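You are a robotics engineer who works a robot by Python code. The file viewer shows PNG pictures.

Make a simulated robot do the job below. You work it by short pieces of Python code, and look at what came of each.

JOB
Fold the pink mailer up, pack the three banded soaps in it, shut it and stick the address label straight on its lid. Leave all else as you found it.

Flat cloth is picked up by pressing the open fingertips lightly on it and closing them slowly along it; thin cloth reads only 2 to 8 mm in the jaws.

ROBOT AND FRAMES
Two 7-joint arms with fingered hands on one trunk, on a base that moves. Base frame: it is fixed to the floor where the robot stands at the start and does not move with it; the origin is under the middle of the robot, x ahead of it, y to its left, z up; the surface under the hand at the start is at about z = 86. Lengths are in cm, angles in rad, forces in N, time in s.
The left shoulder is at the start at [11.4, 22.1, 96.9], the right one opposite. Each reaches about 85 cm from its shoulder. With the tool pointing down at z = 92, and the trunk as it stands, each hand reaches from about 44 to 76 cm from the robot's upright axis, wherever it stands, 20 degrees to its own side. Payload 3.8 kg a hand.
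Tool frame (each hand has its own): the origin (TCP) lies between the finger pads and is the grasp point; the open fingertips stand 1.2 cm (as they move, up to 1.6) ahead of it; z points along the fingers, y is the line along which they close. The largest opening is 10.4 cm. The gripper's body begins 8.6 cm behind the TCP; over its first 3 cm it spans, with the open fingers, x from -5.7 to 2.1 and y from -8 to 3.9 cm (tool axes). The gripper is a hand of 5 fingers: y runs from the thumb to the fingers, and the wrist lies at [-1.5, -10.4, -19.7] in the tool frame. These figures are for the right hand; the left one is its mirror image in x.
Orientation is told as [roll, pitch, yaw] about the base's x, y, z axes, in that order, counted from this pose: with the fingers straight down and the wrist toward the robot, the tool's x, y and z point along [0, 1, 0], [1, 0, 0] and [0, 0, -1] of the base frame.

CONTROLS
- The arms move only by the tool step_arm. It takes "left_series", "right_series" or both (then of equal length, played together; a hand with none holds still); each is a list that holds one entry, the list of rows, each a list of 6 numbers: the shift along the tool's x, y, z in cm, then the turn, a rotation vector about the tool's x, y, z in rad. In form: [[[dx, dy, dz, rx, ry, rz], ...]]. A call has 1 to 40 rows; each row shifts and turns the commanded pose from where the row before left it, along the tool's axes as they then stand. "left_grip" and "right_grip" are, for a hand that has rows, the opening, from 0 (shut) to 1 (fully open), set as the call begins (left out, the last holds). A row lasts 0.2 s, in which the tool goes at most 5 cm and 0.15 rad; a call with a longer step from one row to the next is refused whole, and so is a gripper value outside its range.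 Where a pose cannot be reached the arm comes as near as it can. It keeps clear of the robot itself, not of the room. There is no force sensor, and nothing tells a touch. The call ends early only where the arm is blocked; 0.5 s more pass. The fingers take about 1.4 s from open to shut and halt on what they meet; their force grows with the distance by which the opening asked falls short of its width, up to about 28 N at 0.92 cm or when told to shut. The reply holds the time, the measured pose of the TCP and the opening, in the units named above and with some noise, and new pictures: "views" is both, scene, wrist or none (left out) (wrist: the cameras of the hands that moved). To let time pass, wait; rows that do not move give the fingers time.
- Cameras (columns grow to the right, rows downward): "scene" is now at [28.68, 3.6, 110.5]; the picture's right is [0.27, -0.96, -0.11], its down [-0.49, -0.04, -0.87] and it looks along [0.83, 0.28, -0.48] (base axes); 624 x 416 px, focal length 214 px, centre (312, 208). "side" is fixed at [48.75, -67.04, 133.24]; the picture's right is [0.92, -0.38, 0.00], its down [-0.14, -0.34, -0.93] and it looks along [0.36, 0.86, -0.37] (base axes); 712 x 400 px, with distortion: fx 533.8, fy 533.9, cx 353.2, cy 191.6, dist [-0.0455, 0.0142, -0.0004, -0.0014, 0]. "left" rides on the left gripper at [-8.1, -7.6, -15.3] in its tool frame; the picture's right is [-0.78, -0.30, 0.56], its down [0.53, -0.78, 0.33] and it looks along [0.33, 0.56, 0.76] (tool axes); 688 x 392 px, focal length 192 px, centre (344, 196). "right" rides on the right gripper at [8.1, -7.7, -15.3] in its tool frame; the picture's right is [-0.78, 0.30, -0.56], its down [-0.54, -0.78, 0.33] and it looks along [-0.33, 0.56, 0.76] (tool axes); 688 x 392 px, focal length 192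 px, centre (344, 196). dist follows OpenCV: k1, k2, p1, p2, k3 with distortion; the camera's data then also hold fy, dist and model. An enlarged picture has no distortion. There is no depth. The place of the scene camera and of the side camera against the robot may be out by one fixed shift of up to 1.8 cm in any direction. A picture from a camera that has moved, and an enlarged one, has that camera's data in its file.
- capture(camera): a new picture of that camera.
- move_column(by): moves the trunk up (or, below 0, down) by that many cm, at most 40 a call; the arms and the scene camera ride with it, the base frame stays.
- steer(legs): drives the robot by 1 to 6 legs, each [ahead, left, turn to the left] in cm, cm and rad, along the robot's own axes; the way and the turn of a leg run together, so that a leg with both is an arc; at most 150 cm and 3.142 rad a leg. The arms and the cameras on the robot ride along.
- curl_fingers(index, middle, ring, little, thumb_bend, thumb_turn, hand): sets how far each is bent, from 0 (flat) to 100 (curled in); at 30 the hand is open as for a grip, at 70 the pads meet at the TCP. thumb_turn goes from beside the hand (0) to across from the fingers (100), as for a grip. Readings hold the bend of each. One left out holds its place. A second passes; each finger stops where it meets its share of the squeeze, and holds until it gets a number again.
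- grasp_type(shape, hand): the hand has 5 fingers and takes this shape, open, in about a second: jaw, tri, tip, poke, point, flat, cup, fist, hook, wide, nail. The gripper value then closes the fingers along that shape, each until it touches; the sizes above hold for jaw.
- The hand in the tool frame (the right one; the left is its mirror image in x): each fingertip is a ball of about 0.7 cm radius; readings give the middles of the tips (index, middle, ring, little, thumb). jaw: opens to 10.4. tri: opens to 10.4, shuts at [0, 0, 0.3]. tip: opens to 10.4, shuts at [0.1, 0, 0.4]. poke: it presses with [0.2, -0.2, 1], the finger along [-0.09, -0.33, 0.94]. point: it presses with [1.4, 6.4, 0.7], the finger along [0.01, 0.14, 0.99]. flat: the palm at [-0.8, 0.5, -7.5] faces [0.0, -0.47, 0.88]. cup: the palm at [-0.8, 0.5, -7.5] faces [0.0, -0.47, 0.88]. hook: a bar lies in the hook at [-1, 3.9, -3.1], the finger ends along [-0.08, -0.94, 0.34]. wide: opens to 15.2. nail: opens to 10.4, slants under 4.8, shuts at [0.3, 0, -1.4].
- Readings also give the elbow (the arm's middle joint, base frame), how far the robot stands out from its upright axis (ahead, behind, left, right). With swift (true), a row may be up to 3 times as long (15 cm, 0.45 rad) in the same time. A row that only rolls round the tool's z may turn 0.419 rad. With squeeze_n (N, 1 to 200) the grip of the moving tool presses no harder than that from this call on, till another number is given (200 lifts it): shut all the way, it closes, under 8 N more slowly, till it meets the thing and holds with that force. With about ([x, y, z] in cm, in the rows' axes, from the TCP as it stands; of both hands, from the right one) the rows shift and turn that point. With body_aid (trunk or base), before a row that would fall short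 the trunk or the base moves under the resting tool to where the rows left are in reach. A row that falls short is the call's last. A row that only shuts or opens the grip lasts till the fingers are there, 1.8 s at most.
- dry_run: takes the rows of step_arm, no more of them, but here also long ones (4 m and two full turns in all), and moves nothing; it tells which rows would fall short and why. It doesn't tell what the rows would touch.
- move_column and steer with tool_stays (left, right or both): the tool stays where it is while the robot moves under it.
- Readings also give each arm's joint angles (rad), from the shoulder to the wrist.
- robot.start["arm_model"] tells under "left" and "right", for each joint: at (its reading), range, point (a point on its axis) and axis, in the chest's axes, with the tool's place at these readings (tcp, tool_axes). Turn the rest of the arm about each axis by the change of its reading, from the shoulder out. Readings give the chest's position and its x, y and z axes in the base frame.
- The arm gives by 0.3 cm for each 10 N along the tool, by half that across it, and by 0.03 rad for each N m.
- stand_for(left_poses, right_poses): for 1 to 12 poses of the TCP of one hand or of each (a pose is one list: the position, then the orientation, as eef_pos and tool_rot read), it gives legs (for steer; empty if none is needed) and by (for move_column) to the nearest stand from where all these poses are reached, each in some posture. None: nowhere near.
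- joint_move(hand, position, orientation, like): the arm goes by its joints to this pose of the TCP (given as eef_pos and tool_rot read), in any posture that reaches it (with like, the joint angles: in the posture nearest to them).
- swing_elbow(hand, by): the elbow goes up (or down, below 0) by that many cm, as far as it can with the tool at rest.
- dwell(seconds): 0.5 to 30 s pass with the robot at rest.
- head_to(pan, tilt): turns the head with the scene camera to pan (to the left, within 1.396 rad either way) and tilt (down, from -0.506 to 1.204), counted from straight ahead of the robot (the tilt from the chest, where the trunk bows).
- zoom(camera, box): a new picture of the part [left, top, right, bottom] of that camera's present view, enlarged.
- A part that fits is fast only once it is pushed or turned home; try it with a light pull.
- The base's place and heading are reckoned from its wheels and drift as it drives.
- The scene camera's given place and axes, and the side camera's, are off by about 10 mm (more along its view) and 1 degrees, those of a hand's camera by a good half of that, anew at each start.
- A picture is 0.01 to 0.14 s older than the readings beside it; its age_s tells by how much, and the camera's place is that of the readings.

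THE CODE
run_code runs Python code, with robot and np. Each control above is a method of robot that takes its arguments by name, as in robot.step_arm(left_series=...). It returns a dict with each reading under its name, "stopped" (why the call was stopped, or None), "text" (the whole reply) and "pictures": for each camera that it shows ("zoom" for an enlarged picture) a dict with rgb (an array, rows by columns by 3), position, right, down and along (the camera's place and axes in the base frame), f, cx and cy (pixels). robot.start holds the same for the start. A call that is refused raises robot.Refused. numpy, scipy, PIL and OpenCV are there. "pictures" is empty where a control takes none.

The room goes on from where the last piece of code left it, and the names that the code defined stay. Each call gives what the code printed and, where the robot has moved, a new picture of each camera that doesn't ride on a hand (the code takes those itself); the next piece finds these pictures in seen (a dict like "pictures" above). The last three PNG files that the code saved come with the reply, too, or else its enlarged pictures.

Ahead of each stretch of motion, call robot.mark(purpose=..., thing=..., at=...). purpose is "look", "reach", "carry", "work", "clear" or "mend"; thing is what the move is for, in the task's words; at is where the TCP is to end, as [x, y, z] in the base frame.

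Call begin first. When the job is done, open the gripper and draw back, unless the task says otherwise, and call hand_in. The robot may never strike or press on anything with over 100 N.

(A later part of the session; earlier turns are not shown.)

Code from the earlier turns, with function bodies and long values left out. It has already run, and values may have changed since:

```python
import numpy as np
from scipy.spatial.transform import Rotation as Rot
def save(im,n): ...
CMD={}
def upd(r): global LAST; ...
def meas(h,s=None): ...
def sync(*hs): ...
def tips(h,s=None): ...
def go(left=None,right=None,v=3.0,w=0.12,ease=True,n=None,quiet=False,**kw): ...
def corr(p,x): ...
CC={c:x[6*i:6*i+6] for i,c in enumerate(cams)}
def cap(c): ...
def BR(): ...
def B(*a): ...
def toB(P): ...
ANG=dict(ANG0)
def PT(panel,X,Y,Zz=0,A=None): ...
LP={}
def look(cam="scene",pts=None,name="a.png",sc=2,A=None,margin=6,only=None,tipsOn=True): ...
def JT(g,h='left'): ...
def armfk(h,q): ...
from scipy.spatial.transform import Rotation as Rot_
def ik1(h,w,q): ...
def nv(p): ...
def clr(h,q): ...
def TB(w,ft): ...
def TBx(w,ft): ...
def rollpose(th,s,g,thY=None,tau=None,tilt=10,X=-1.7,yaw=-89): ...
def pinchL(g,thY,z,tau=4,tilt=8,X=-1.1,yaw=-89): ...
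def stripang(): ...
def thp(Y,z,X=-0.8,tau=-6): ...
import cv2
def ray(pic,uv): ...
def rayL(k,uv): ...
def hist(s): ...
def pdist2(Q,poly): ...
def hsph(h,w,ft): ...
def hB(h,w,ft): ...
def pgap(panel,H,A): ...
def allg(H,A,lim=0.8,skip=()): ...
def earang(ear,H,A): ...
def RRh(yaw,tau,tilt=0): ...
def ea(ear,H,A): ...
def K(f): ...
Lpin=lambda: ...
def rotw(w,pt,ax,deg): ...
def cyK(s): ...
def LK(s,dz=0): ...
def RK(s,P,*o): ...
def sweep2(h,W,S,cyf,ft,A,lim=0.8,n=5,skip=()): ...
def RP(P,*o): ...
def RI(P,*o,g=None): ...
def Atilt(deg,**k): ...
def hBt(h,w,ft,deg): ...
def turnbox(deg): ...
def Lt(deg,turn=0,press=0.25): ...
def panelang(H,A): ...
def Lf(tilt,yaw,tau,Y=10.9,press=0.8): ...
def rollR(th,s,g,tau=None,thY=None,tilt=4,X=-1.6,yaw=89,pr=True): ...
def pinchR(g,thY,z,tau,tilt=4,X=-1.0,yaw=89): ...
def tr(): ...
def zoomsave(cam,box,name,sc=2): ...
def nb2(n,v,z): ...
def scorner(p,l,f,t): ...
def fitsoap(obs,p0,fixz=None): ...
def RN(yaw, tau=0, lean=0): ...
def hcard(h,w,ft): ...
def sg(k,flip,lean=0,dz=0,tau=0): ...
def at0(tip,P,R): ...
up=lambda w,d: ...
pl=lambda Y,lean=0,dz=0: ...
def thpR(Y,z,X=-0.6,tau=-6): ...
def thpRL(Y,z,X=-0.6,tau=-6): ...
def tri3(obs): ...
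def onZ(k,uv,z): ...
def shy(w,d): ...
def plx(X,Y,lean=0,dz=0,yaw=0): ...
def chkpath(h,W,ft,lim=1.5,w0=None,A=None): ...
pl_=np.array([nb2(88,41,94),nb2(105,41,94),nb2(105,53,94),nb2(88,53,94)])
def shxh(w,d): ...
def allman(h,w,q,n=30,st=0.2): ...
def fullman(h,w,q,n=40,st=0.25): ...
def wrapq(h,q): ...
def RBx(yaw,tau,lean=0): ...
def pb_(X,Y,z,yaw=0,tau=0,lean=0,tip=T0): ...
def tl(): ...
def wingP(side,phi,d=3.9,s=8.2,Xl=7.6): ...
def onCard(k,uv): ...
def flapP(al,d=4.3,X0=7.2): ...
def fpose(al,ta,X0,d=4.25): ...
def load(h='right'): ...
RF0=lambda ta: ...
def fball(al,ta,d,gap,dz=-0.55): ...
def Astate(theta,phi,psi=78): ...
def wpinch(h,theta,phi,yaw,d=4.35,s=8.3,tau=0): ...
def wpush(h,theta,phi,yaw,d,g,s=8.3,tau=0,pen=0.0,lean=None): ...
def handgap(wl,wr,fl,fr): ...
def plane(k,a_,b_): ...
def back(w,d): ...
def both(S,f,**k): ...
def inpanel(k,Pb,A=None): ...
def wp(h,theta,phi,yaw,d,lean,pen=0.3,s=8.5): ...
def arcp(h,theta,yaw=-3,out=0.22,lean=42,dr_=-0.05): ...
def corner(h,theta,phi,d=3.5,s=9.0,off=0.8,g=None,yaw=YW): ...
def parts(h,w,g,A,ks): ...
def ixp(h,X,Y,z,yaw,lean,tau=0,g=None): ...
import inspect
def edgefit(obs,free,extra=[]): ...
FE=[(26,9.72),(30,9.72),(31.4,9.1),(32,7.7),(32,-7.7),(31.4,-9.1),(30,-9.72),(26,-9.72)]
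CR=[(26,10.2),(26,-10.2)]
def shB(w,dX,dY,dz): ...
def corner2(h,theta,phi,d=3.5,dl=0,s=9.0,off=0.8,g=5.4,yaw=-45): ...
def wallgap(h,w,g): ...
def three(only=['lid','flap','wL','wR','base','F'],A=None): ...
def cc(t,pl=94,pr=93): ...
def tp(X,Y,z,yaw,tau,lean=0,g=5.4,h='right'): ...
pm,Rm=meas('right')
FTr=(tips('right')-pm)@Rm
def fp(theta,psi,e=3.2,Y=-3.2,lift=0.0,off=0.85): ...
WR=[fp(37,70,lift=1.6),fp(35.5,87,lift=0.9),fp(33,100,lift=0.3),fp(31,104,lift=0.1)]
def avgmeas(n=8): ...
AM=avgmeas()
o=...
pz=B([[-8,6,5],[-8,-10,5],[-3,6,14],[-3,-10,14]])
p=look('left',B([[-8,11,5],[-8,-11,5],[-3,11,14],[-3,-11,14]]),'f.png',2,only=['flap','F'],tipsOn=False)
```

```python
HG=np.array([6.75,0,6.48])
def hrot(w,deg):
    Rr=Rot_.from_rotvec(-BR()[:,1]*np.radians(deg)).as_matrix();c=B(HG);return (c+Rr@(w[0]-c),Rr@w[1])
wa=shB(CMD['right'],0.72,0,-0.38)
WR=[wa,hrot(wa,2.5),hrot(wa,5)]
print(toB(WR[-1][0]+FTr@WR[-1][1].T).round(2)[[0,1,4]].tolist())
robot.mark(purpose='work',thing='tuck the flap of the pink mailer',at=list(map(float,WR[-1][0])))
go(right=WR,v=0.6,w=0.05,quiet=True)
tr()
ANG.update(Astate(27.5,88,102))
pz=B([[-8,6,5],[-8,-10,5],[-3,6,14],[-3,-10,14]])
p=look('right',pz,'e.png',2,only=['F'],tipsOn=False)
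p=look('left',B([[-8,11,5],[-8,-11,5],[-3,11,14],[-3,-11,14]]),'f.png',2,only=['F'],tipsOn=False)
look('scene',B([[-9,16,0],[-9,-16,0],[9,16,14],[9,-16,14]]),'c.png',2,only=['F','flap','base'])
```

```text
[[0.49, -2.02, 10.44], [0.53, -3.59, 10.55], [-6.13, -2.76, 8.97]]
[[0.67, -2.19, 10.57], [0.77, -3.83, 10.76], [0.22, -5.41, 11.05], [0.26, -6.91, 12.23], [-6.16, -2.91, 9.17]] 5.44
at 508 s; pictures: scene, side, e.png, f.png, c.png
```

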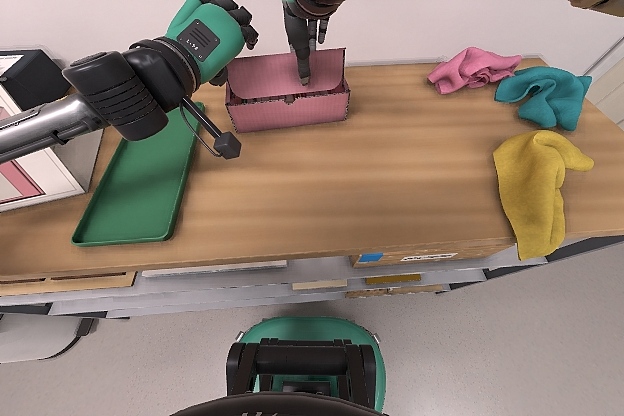

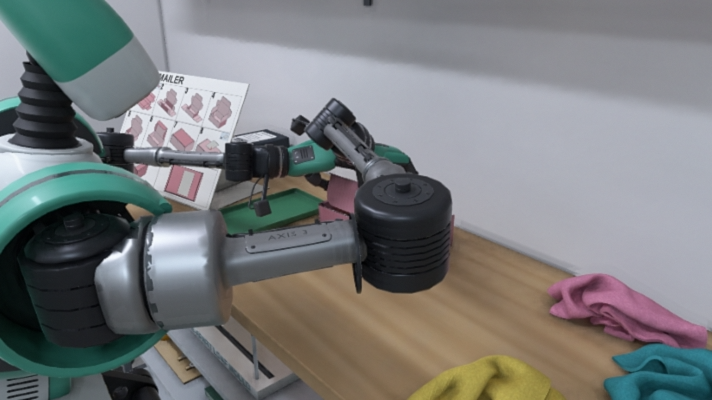

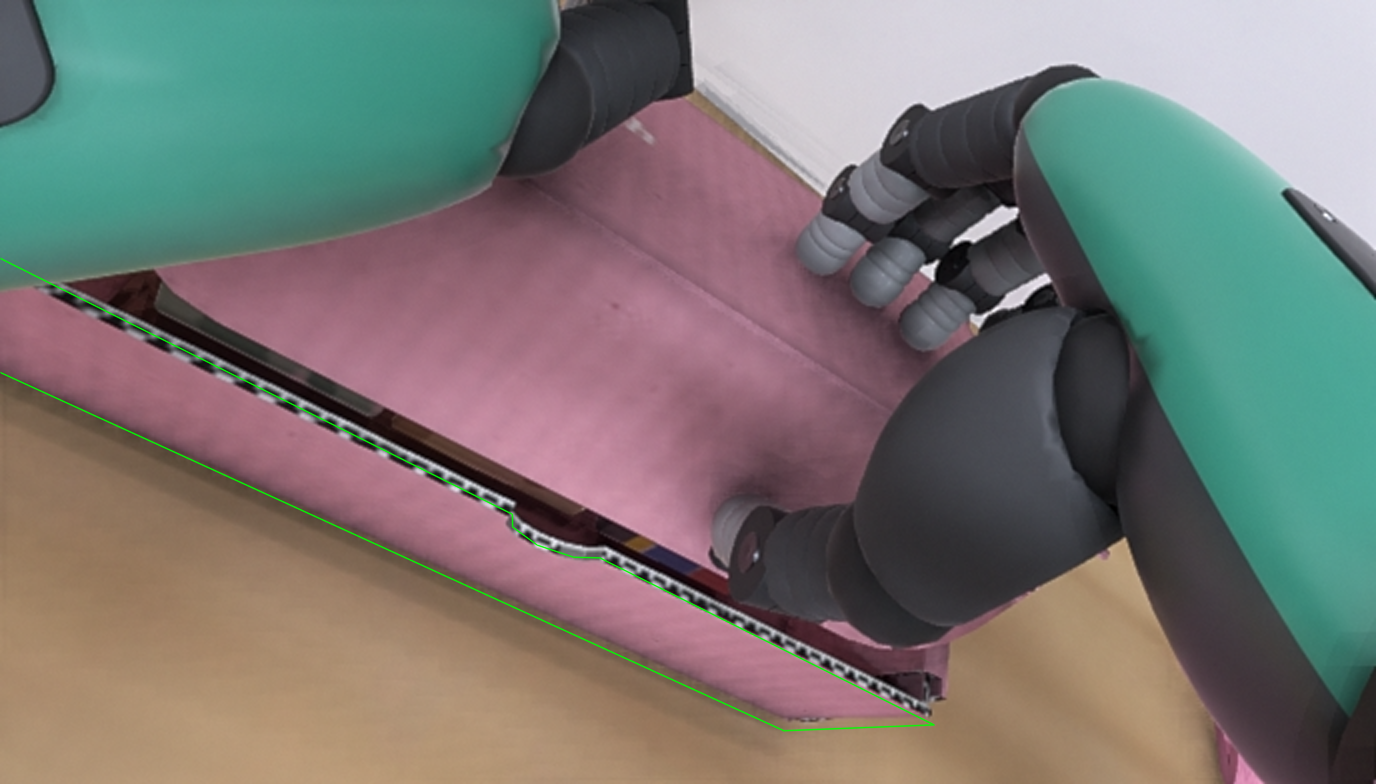

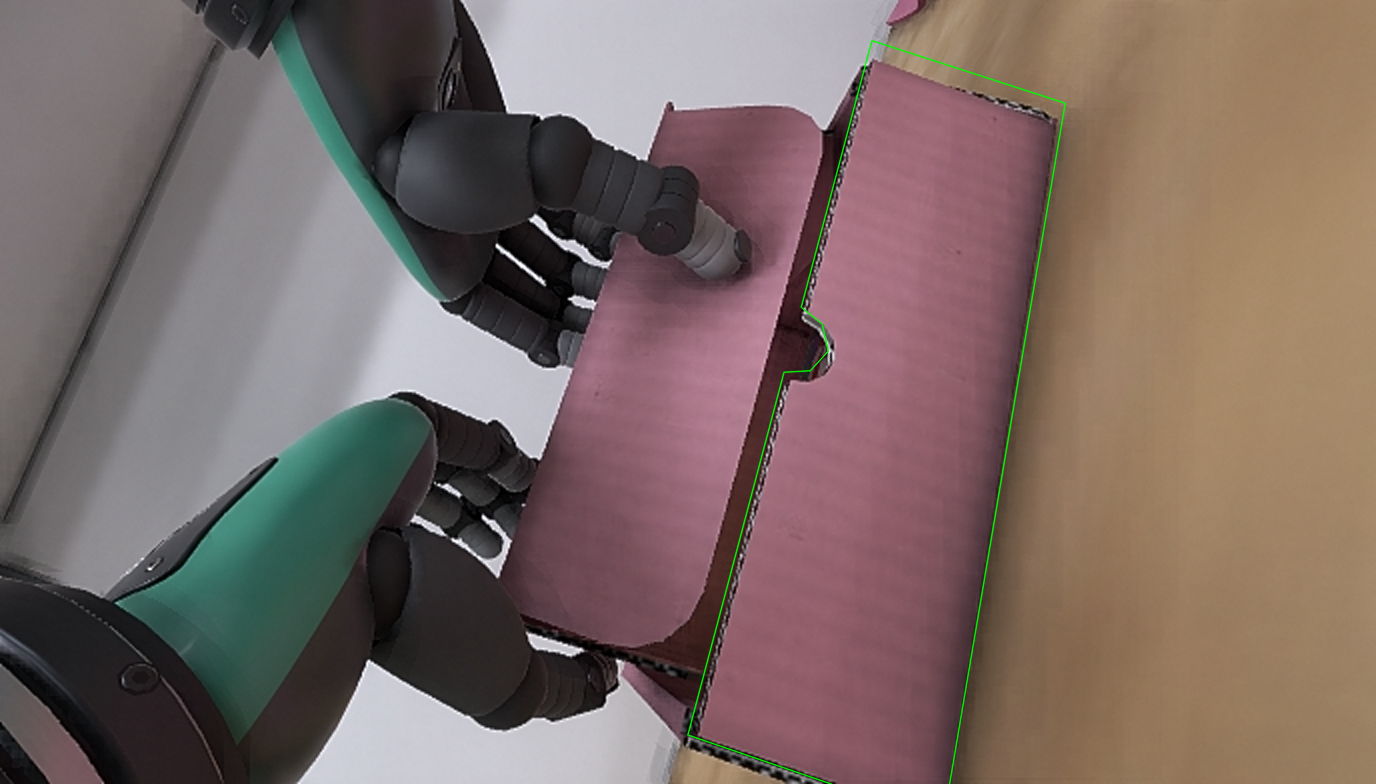

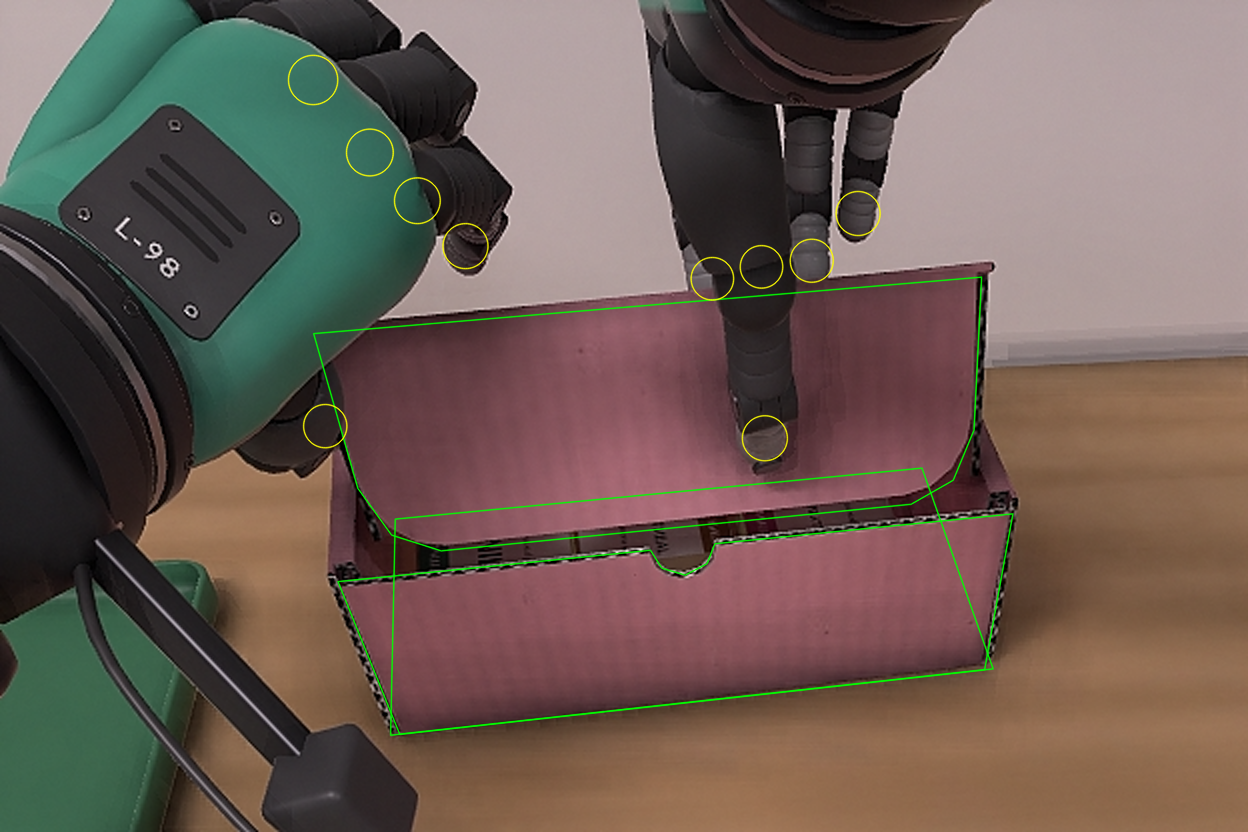

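```python
c0=CMD['right'];WR=[hrot(c0,3.4),hrot(c0,6.8)]
print(toB(WR[-1][0]+FTr@WR[-1][1].T).round(2)[[0,1,4]].tolist())
l0=CMD['left'];WL=[shB(l0,0,0.5,0.1),shB(l0,-0.5,3.0,2.0)]
robot.mark(purpose='work',thing='tuck the flap of the pink mailer',at=list(map(float,WR[-1][0])))
go(left=WL,right=WR,v=0.9,w=0.05,quiet=True)
tr()
ANG.update(Astate(22,88,102))
p=look('right',pz,'e.png',2,only=['F'],tipsOn=False)
p=look('left',B([[-8,11,5],[-8,-11,5],[-3,11,14],[-3,-11,14]]),'f.png',2,only=['F'],tipsOn=False)
look('scene',B([[-9,16,0],[-9,-16,0],[9,16,14],[9,-16,14]]),'c.png',2,only=['F','flap','base'])
```

```text
[[0.06, -2.02, 9.67], [0.09, -3.59, 9.78], [-6.33, -2.76, 7.42]]
[[0.16, -2.11, 9.62], [0.23, -3.76, 9.81], [-0.36, -5.33, 10.04], [-0.46, -6.83, 11.22], [-6.46, -2.8, 7.43]] 5.49
at 510 s; pictures: scene, side, e.png, f.png, c.png
```

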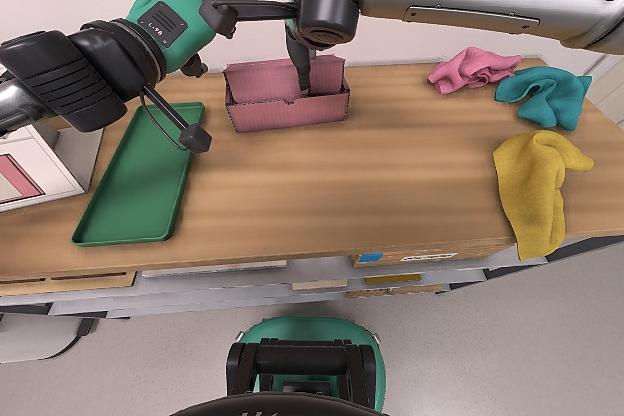

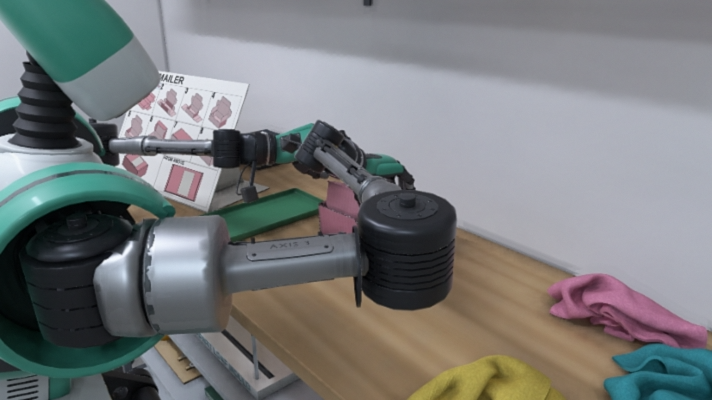

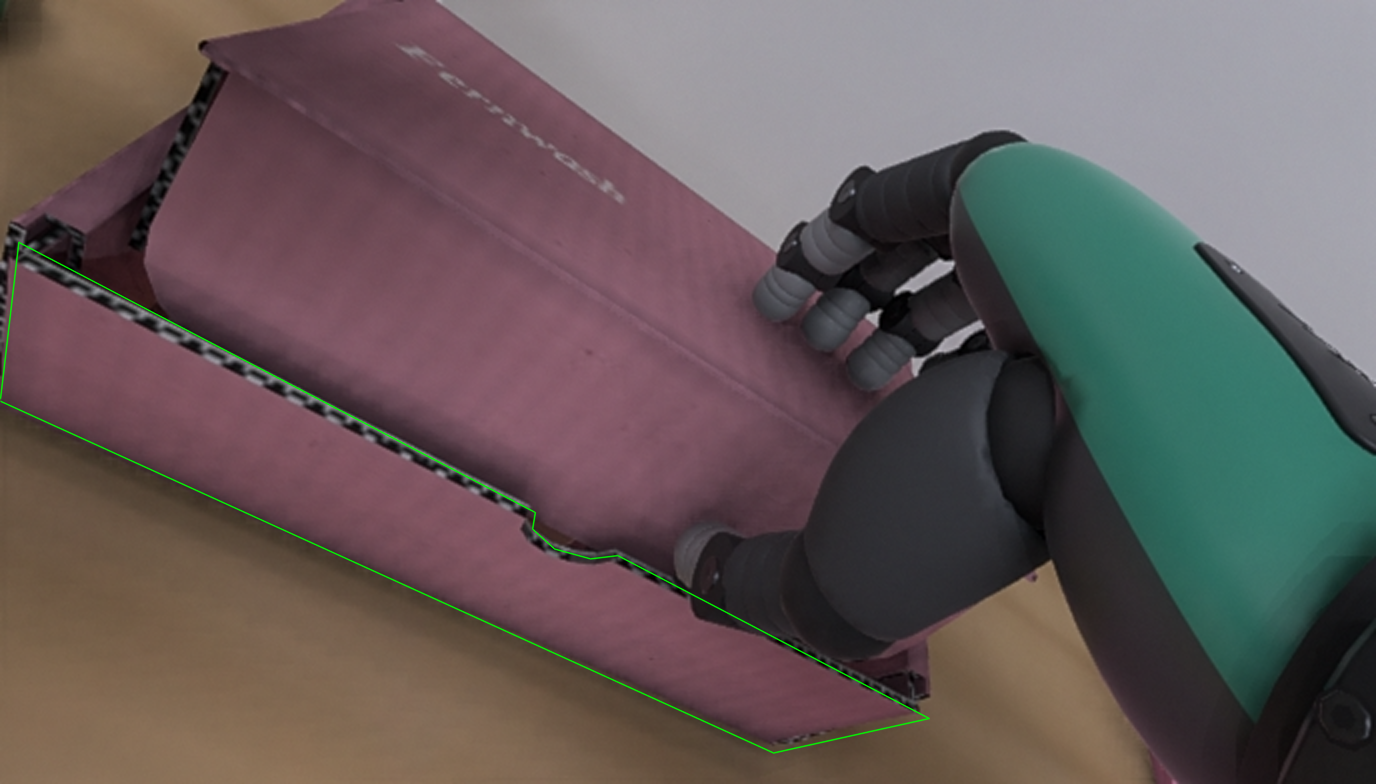

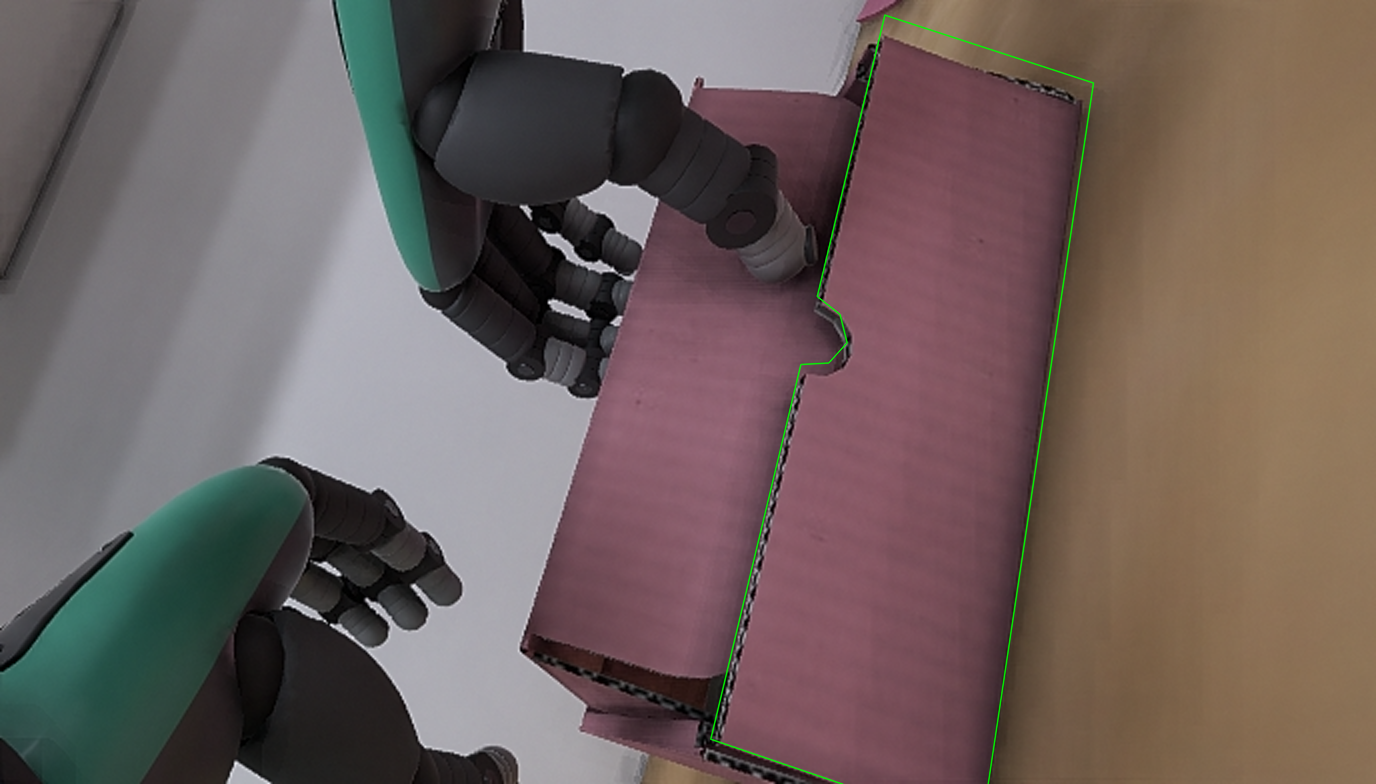

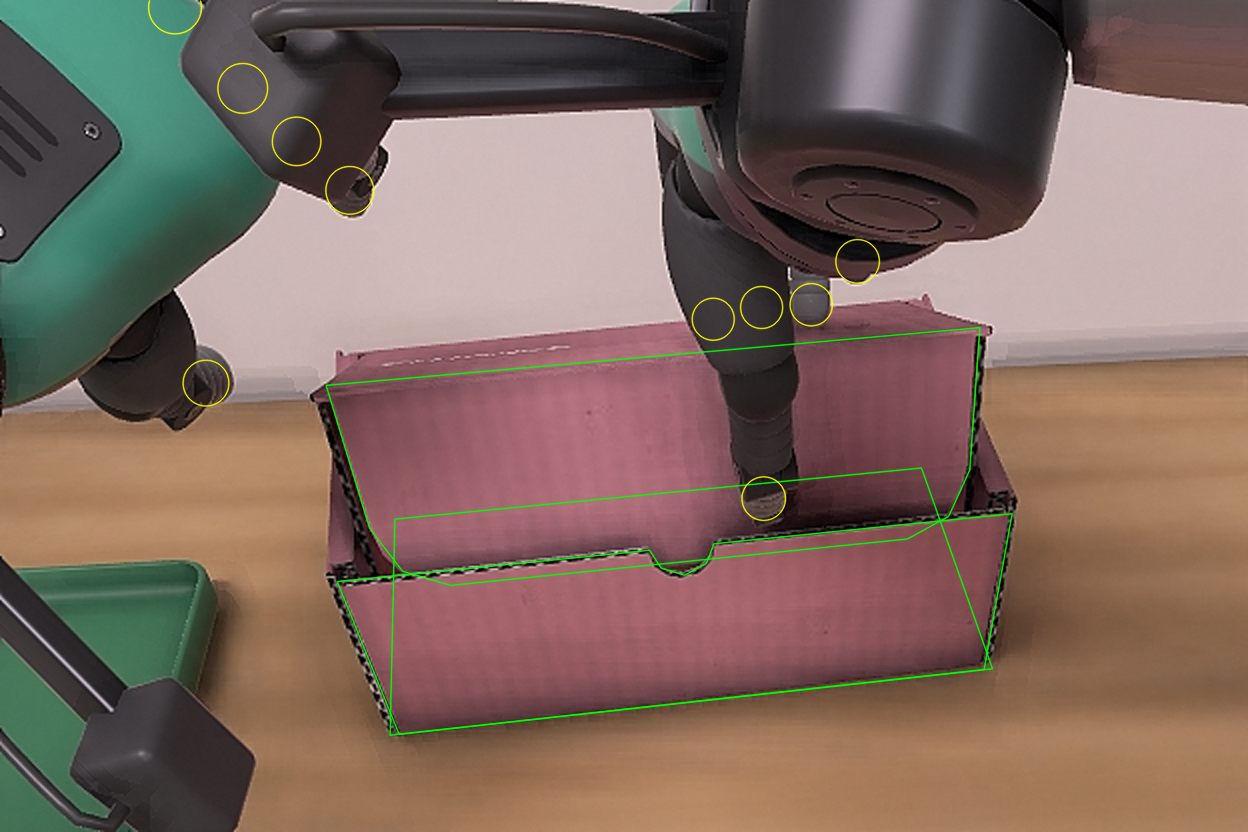

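```python
fm=FTr[:2].mean(0)
def fpose(X,z,tau,Y=-2.9): return at0(fm,B(np.array([X,Y,z],float)),RBx(0,tau,-1.5))
c0=CMD['right'];print(toB(c0[0]+c0[1]@fm).round(2),(c0[1].T@BR()).round(2)[2])
WR=[fpose(-0.85,9.6,8),fpose(-1.05,8.5,3),fpose(-1.15,7.25,-3)]
for w in WR: print(toB(w[0]+FTr@w[1].T).round(2).tolist(),handgap(CMD['left'],w,JT(.52),JT(.52,'right')))
robot.mark(purpose='work',thing='press the lid of the pink mailer shut',at=list(map(float,WR[-1][0])))
go(right=WR,v=0.7,w=0.07,quiet=True)
tr();print(load('right'))
ANG.update(Astate(0,88,88))
p=look('right',B([[-8,12,5],[-8,-12,5],[7,12,7],[7,-12,7]]),'e.png',2,only=['F','lid'],tipsOn=False)
p=look('left',B([[-8,11,5],[-8,-11,5],[7,11,8],[7,-11,8]]),'f.png',2,only=[],tipsOn=False)
look('scene',B([[-9,14,0],[-9,-14,0],[9,14,10],[9,-14,10]]),'c.png',2,only=['F','lid','base'])
```

```text
[ 0.08 -2.81  9.73] [ 0.34 -0.01 -0.94]
[[-0.85, -2.11, 9.58], [-0.85, -3.69, 9.62], [-0.92, -5.34, 9.98], [-0.74, -6.79, 11.09], [-7.59, -2.63, 8.67]] (5.6, 'palm')
[[-1.05, -2.11, 8.48], [-1.05, -3.69, 8.52], [-1.09, -5.34, 8.89], [-0.81, -6.79, 9.97], [-7.85, -2.63, 8.16]] (5.2, 'palm')
[[-1.16, -2.11, 7.23], [-1.14, -3.69, 7.27], [-1.14, -5.34, 7.64], [-0.76, -6.79, 8.69], [-7.94, -2.63, 7.62]] (4.6, 'palm')
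[[-1.04, -2.02, 7.26], [-1.29, -3.56, 7.26], [-0.92, -5.31, 7.64], [-0.66, -6.74, 8.81], [-7.88, -2.61, 7.83]] 5.29
(array([ 0.03,  0.1 , -0.06]), array([7., 2., 2.]))
at 512 s; pictures: scene, side, e.png, f.png, c.png
```

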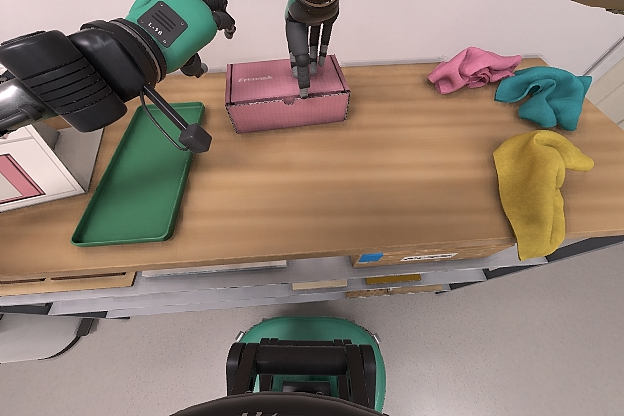

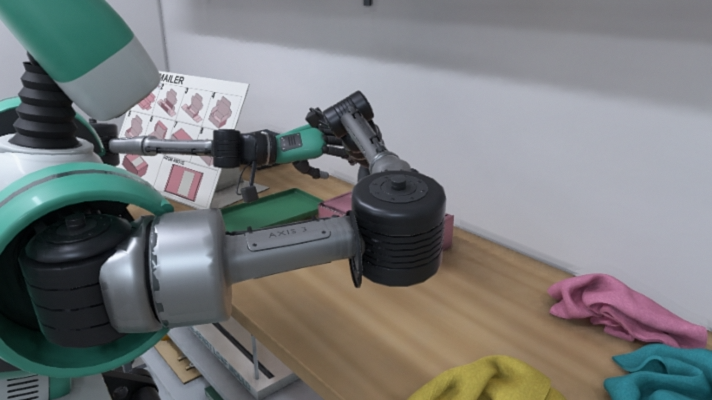

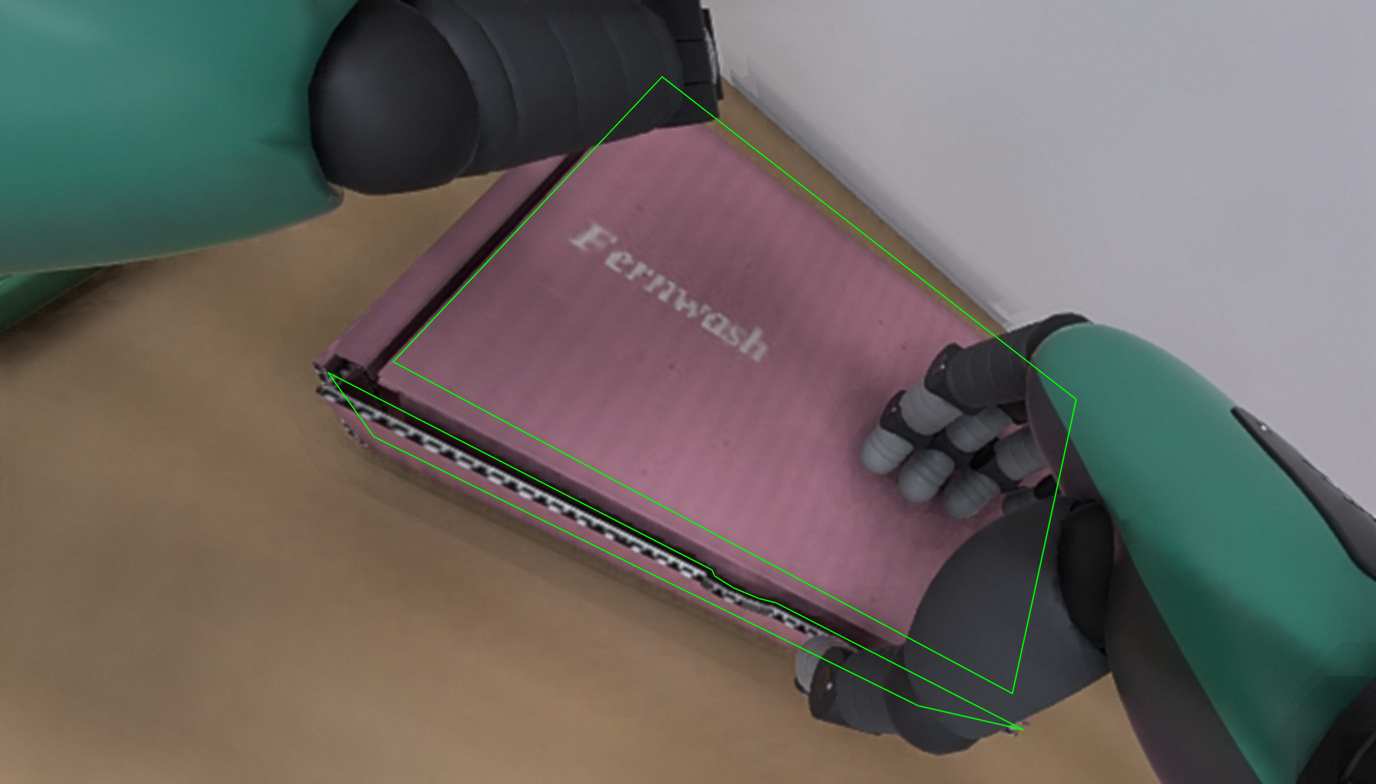

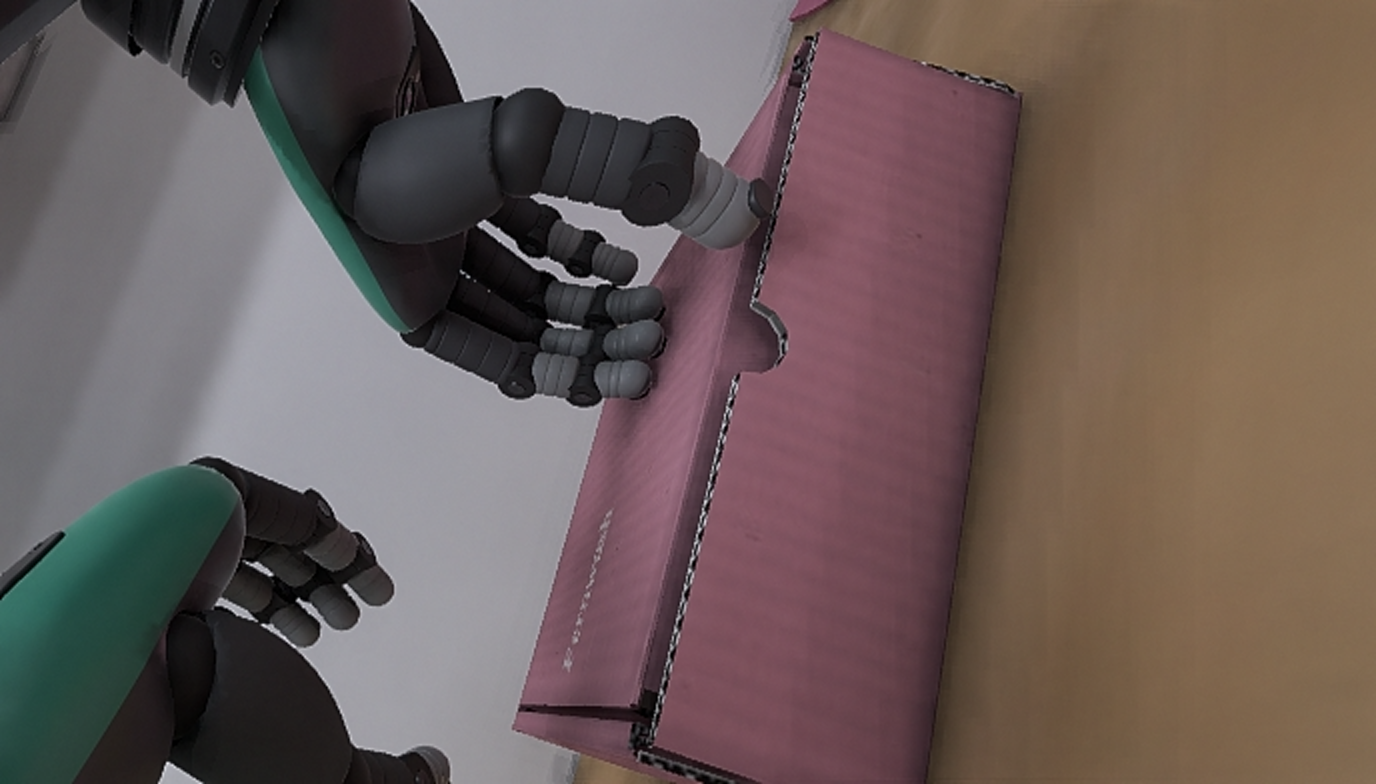

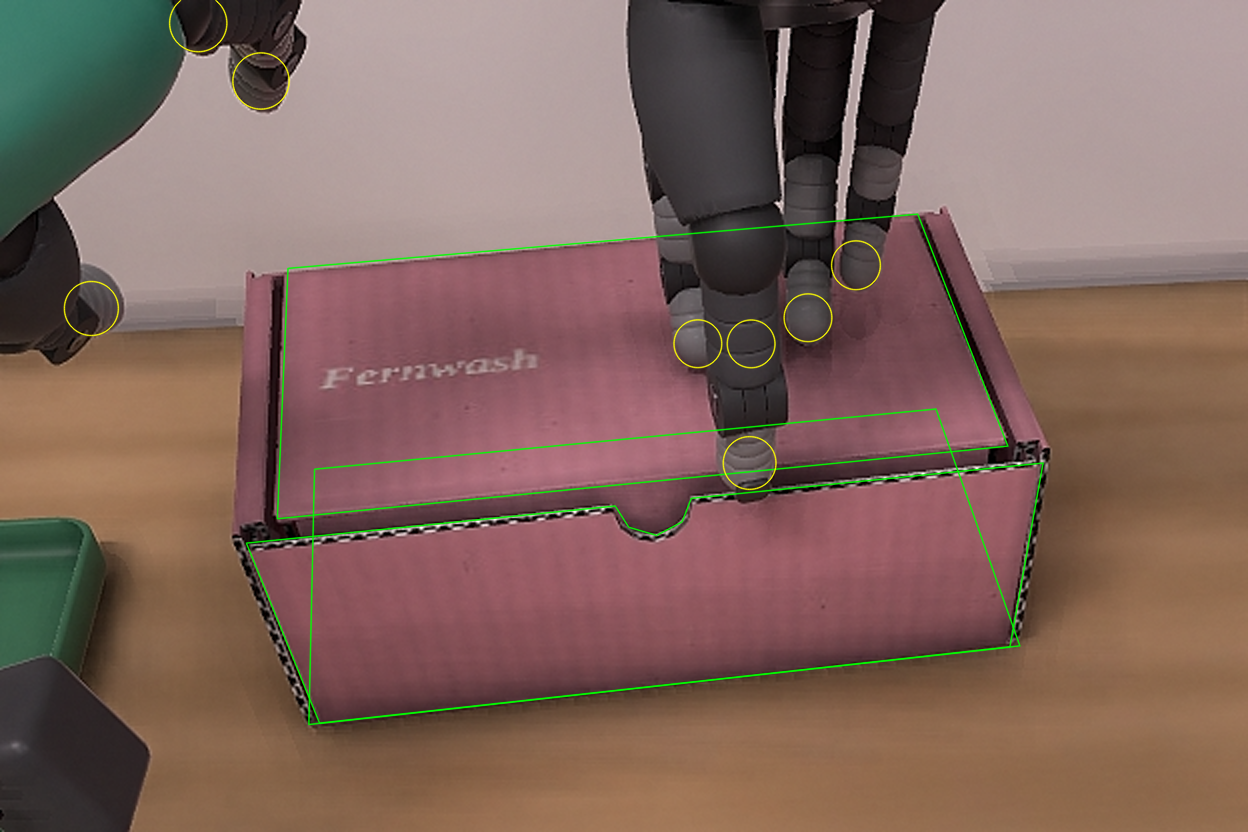

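```python
w=fpose(-1.15,6.9,-3)
go(right=[w],v=0.3,quiet=True);tr();print(load('right'))
look('left',B([[-8,11,5],[-8,-11,5],[7,11,8],[7,-11,8]]),'e.png',2,only=[],tipsOn=False)
WR=[fpose(-1.15,8.0,-3),fpose(-2,12.5,0,-4.5)]
robot.mark(purpose='clear',thing='lid of the pink mailer',at=list(map(float,WR[-1][0])))
go(right=WR,v=1.8,quiet=True)
look('left',B([[-8,11,5],[-8,-11,5],[7,11,8],[7,-11,8]]),'f.png',2,only=[],tipsOn=False)
look('scene',B([[-9,14,0],[-9,-14,0],[9,14,10],[9,-14,10]]),'c.png',2,only=['F','lid','base'],tipsOn=False)
```

```text
[[-1.04, -2.13, 6.77], [-1.19, -3.78, 6.73], [-0.92, -5.41, 7.15], [-0.66, -6.84, 8.32], [-7.88, -2.72, 7.34]] 5.29
(array([-0.08,  0.11,  0.08]), array([ 7., -6., -3.]))
at 514 s; pictures: scene, side, e.png, f.png, c.png
```

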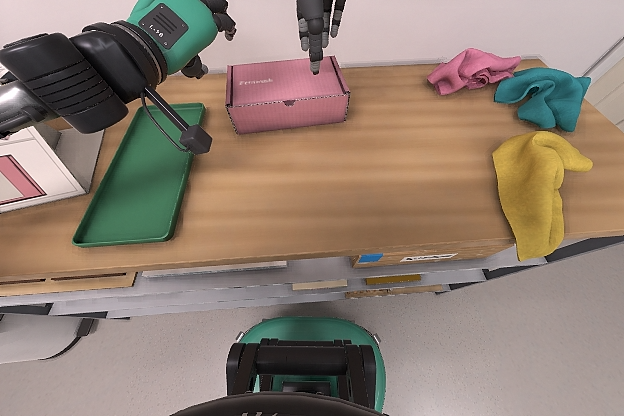

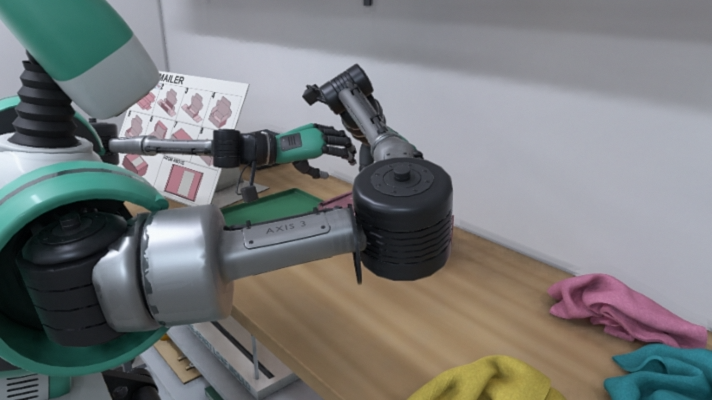

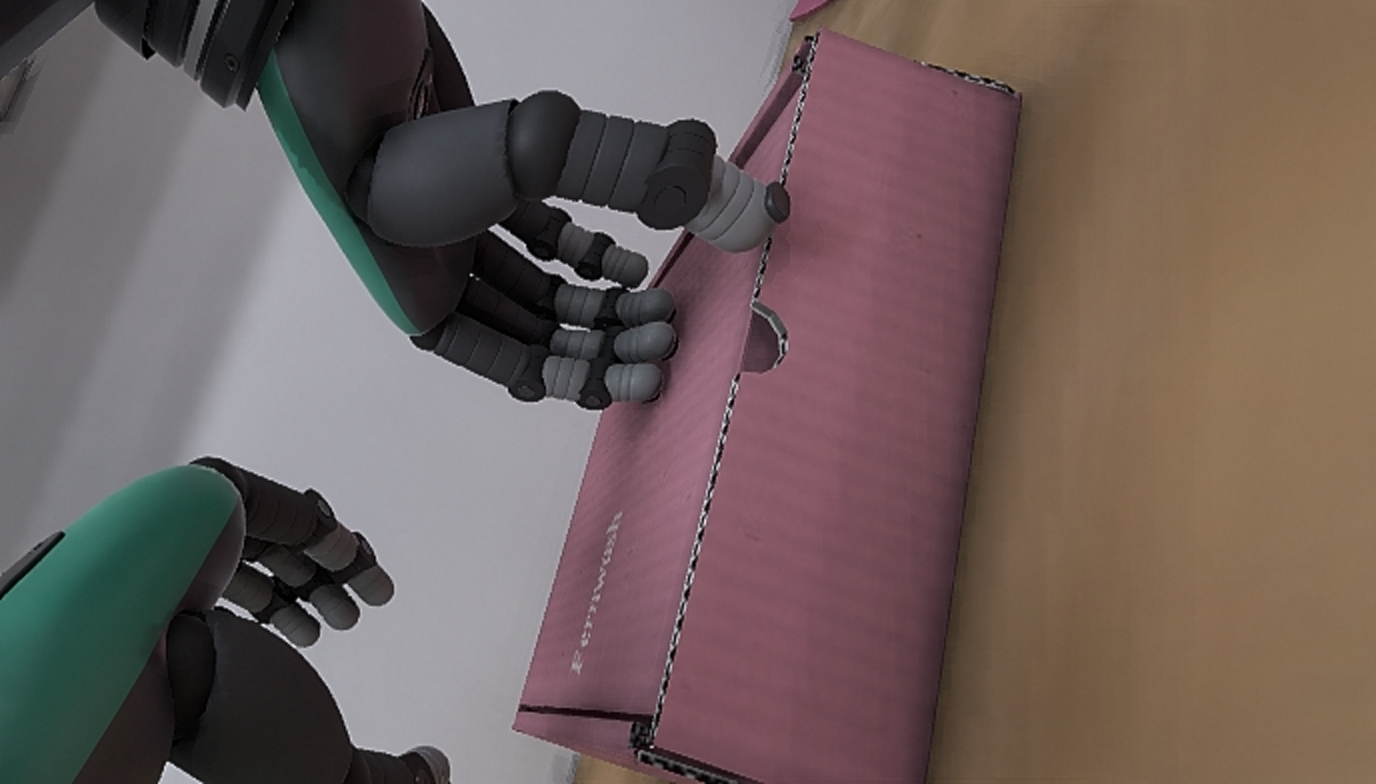

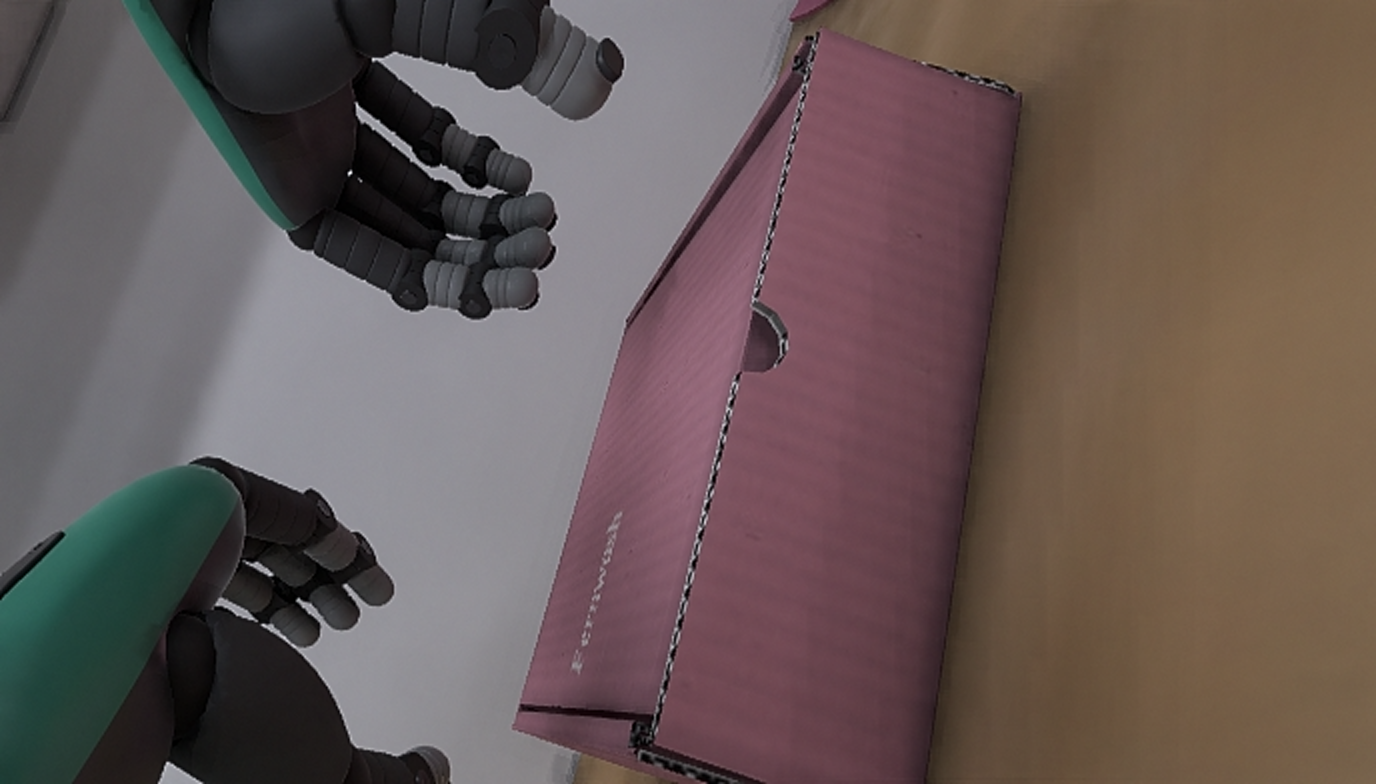

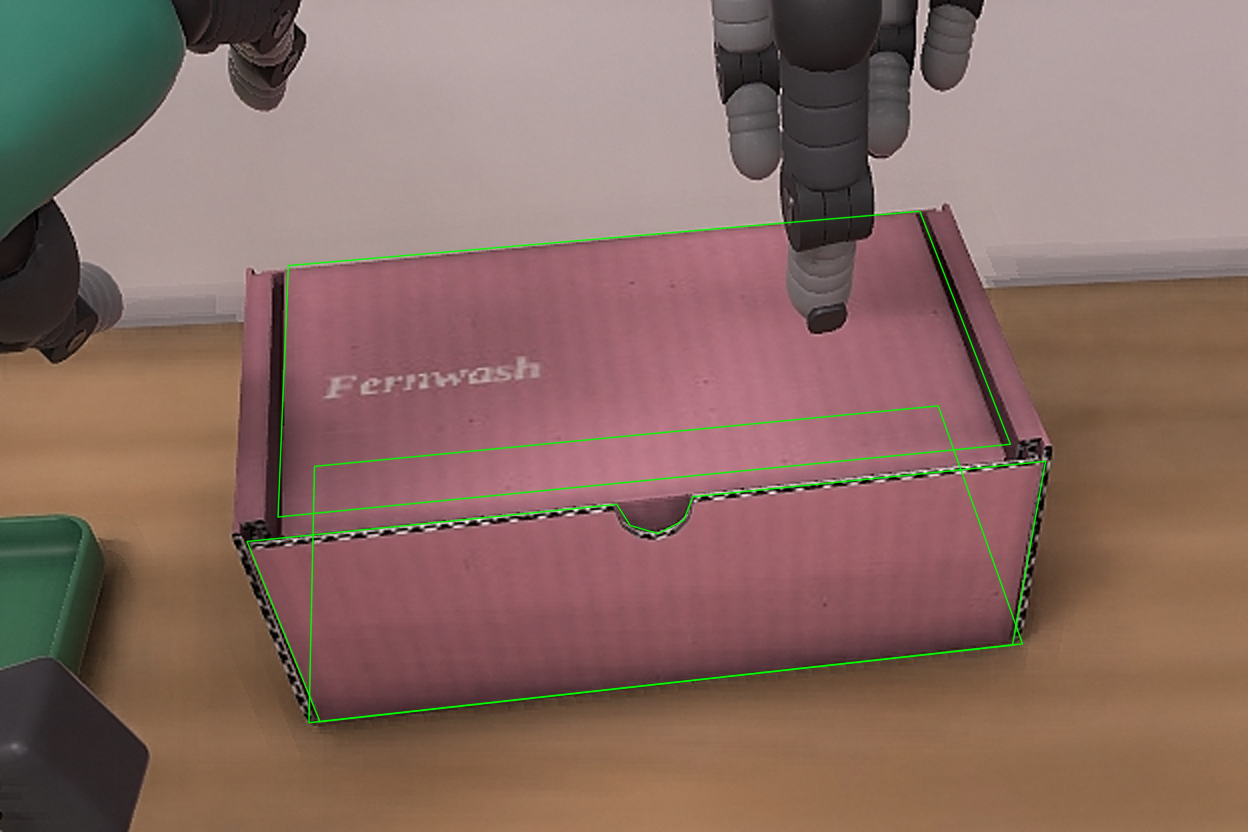

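```python
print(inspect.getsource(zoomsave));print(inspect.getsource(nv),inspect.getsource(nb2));print(pl_)
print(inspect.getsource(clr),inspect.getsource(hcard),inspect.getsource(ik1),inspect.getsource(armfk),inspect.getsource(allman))
def zs(cam,box,name,sc=2):
    p=corr(robot.zoom(camera=cam,box=box)['pictures']['zoom'],CC[cam]);LP[name[0]]=(p,sc);save(cv2.resize(p['rgb'],None,fx=sc,fy=sc,interpolation=cv2.INTER_CUBIC),name);return p
zs('side',[145,150,235,210],'d.png');zs('side',[222,118,302,168],'e.png');zs('scene',[0,35,120,115],'c.png')
```

```text
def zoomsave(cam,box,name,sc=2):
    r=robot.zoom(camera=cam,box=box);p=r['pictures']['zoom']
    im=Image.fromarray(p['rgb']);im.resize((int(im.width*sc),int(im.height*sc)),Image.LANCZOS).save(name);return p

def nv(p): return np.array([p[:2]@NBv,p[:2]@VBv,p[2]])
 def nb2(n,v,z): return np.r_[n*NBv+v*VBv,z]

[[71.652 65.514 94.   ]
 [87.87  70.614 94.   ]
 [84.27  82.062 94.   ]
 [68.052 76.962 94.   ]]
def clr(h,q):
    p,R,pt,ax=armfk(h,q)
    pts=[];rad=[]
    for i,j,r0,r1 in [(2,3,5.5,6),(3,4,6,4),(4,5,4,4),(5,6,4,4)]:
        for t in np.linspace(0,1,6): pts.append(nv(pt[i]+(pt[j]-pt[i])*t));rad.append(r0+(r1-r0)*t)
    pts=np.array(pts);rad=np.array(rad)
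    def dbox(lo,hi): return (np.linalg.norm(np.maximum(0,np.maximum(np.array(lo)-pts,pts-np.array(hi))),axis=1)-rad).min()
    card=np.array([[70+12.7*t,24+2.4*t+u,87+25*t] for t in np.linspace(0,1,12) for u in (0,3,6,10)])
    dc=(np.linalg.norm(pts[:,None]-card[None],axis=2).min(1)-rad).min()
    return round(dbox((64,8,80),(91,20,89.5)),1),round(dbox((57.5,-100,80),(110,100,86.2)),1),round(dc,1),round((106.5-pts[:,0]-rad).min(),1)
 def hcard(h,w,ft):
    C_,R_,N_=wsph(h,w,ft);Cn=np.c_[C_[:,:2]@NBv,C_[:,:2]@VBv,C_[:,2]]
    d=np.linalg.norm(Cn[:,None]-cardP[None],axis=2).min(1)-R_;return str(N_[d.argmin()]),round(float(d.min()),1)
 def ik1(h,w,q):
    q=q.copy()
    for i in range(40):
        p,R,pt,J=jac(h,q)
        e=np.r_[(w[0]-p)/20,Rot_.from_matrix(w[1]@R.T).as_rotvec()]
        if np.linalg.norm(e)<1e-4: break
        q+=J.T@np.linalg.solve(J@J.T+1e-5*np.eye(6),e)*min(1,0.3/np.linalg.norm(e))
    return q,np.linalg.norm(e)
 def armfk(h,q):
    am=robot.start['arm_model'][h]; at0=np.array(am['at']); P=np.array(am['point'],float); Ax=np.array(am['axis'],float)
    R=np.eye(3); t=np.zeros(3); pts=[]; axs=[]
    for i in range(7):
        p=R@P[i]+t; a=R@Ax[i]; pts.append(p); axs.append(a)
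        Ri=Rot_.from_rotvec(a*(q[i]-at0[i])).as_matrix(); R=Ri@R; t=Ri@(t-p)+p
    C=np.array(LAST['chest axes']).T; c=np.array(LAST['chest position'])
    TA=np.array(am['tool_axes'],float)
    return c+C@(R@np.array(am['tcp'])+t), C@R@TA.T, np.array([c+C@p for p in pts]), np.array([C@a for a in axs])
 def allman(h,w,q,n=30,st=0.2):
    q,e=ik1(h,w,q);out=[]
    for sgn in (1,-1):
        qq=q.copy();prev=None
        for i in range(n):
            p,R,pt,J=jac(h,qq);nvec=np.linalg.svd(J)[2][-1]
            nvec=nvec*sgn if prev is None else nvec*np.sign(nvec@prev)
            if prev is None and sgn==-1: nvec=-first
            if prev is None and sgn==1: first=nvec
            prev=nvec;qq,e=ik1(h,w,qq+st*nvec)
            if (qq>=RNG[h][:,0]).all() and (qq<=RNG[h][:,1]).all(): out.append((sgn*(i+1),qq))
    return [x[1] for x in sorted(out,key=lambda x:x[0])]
at 514 s; pictures: d.png, e.png, c.png
```

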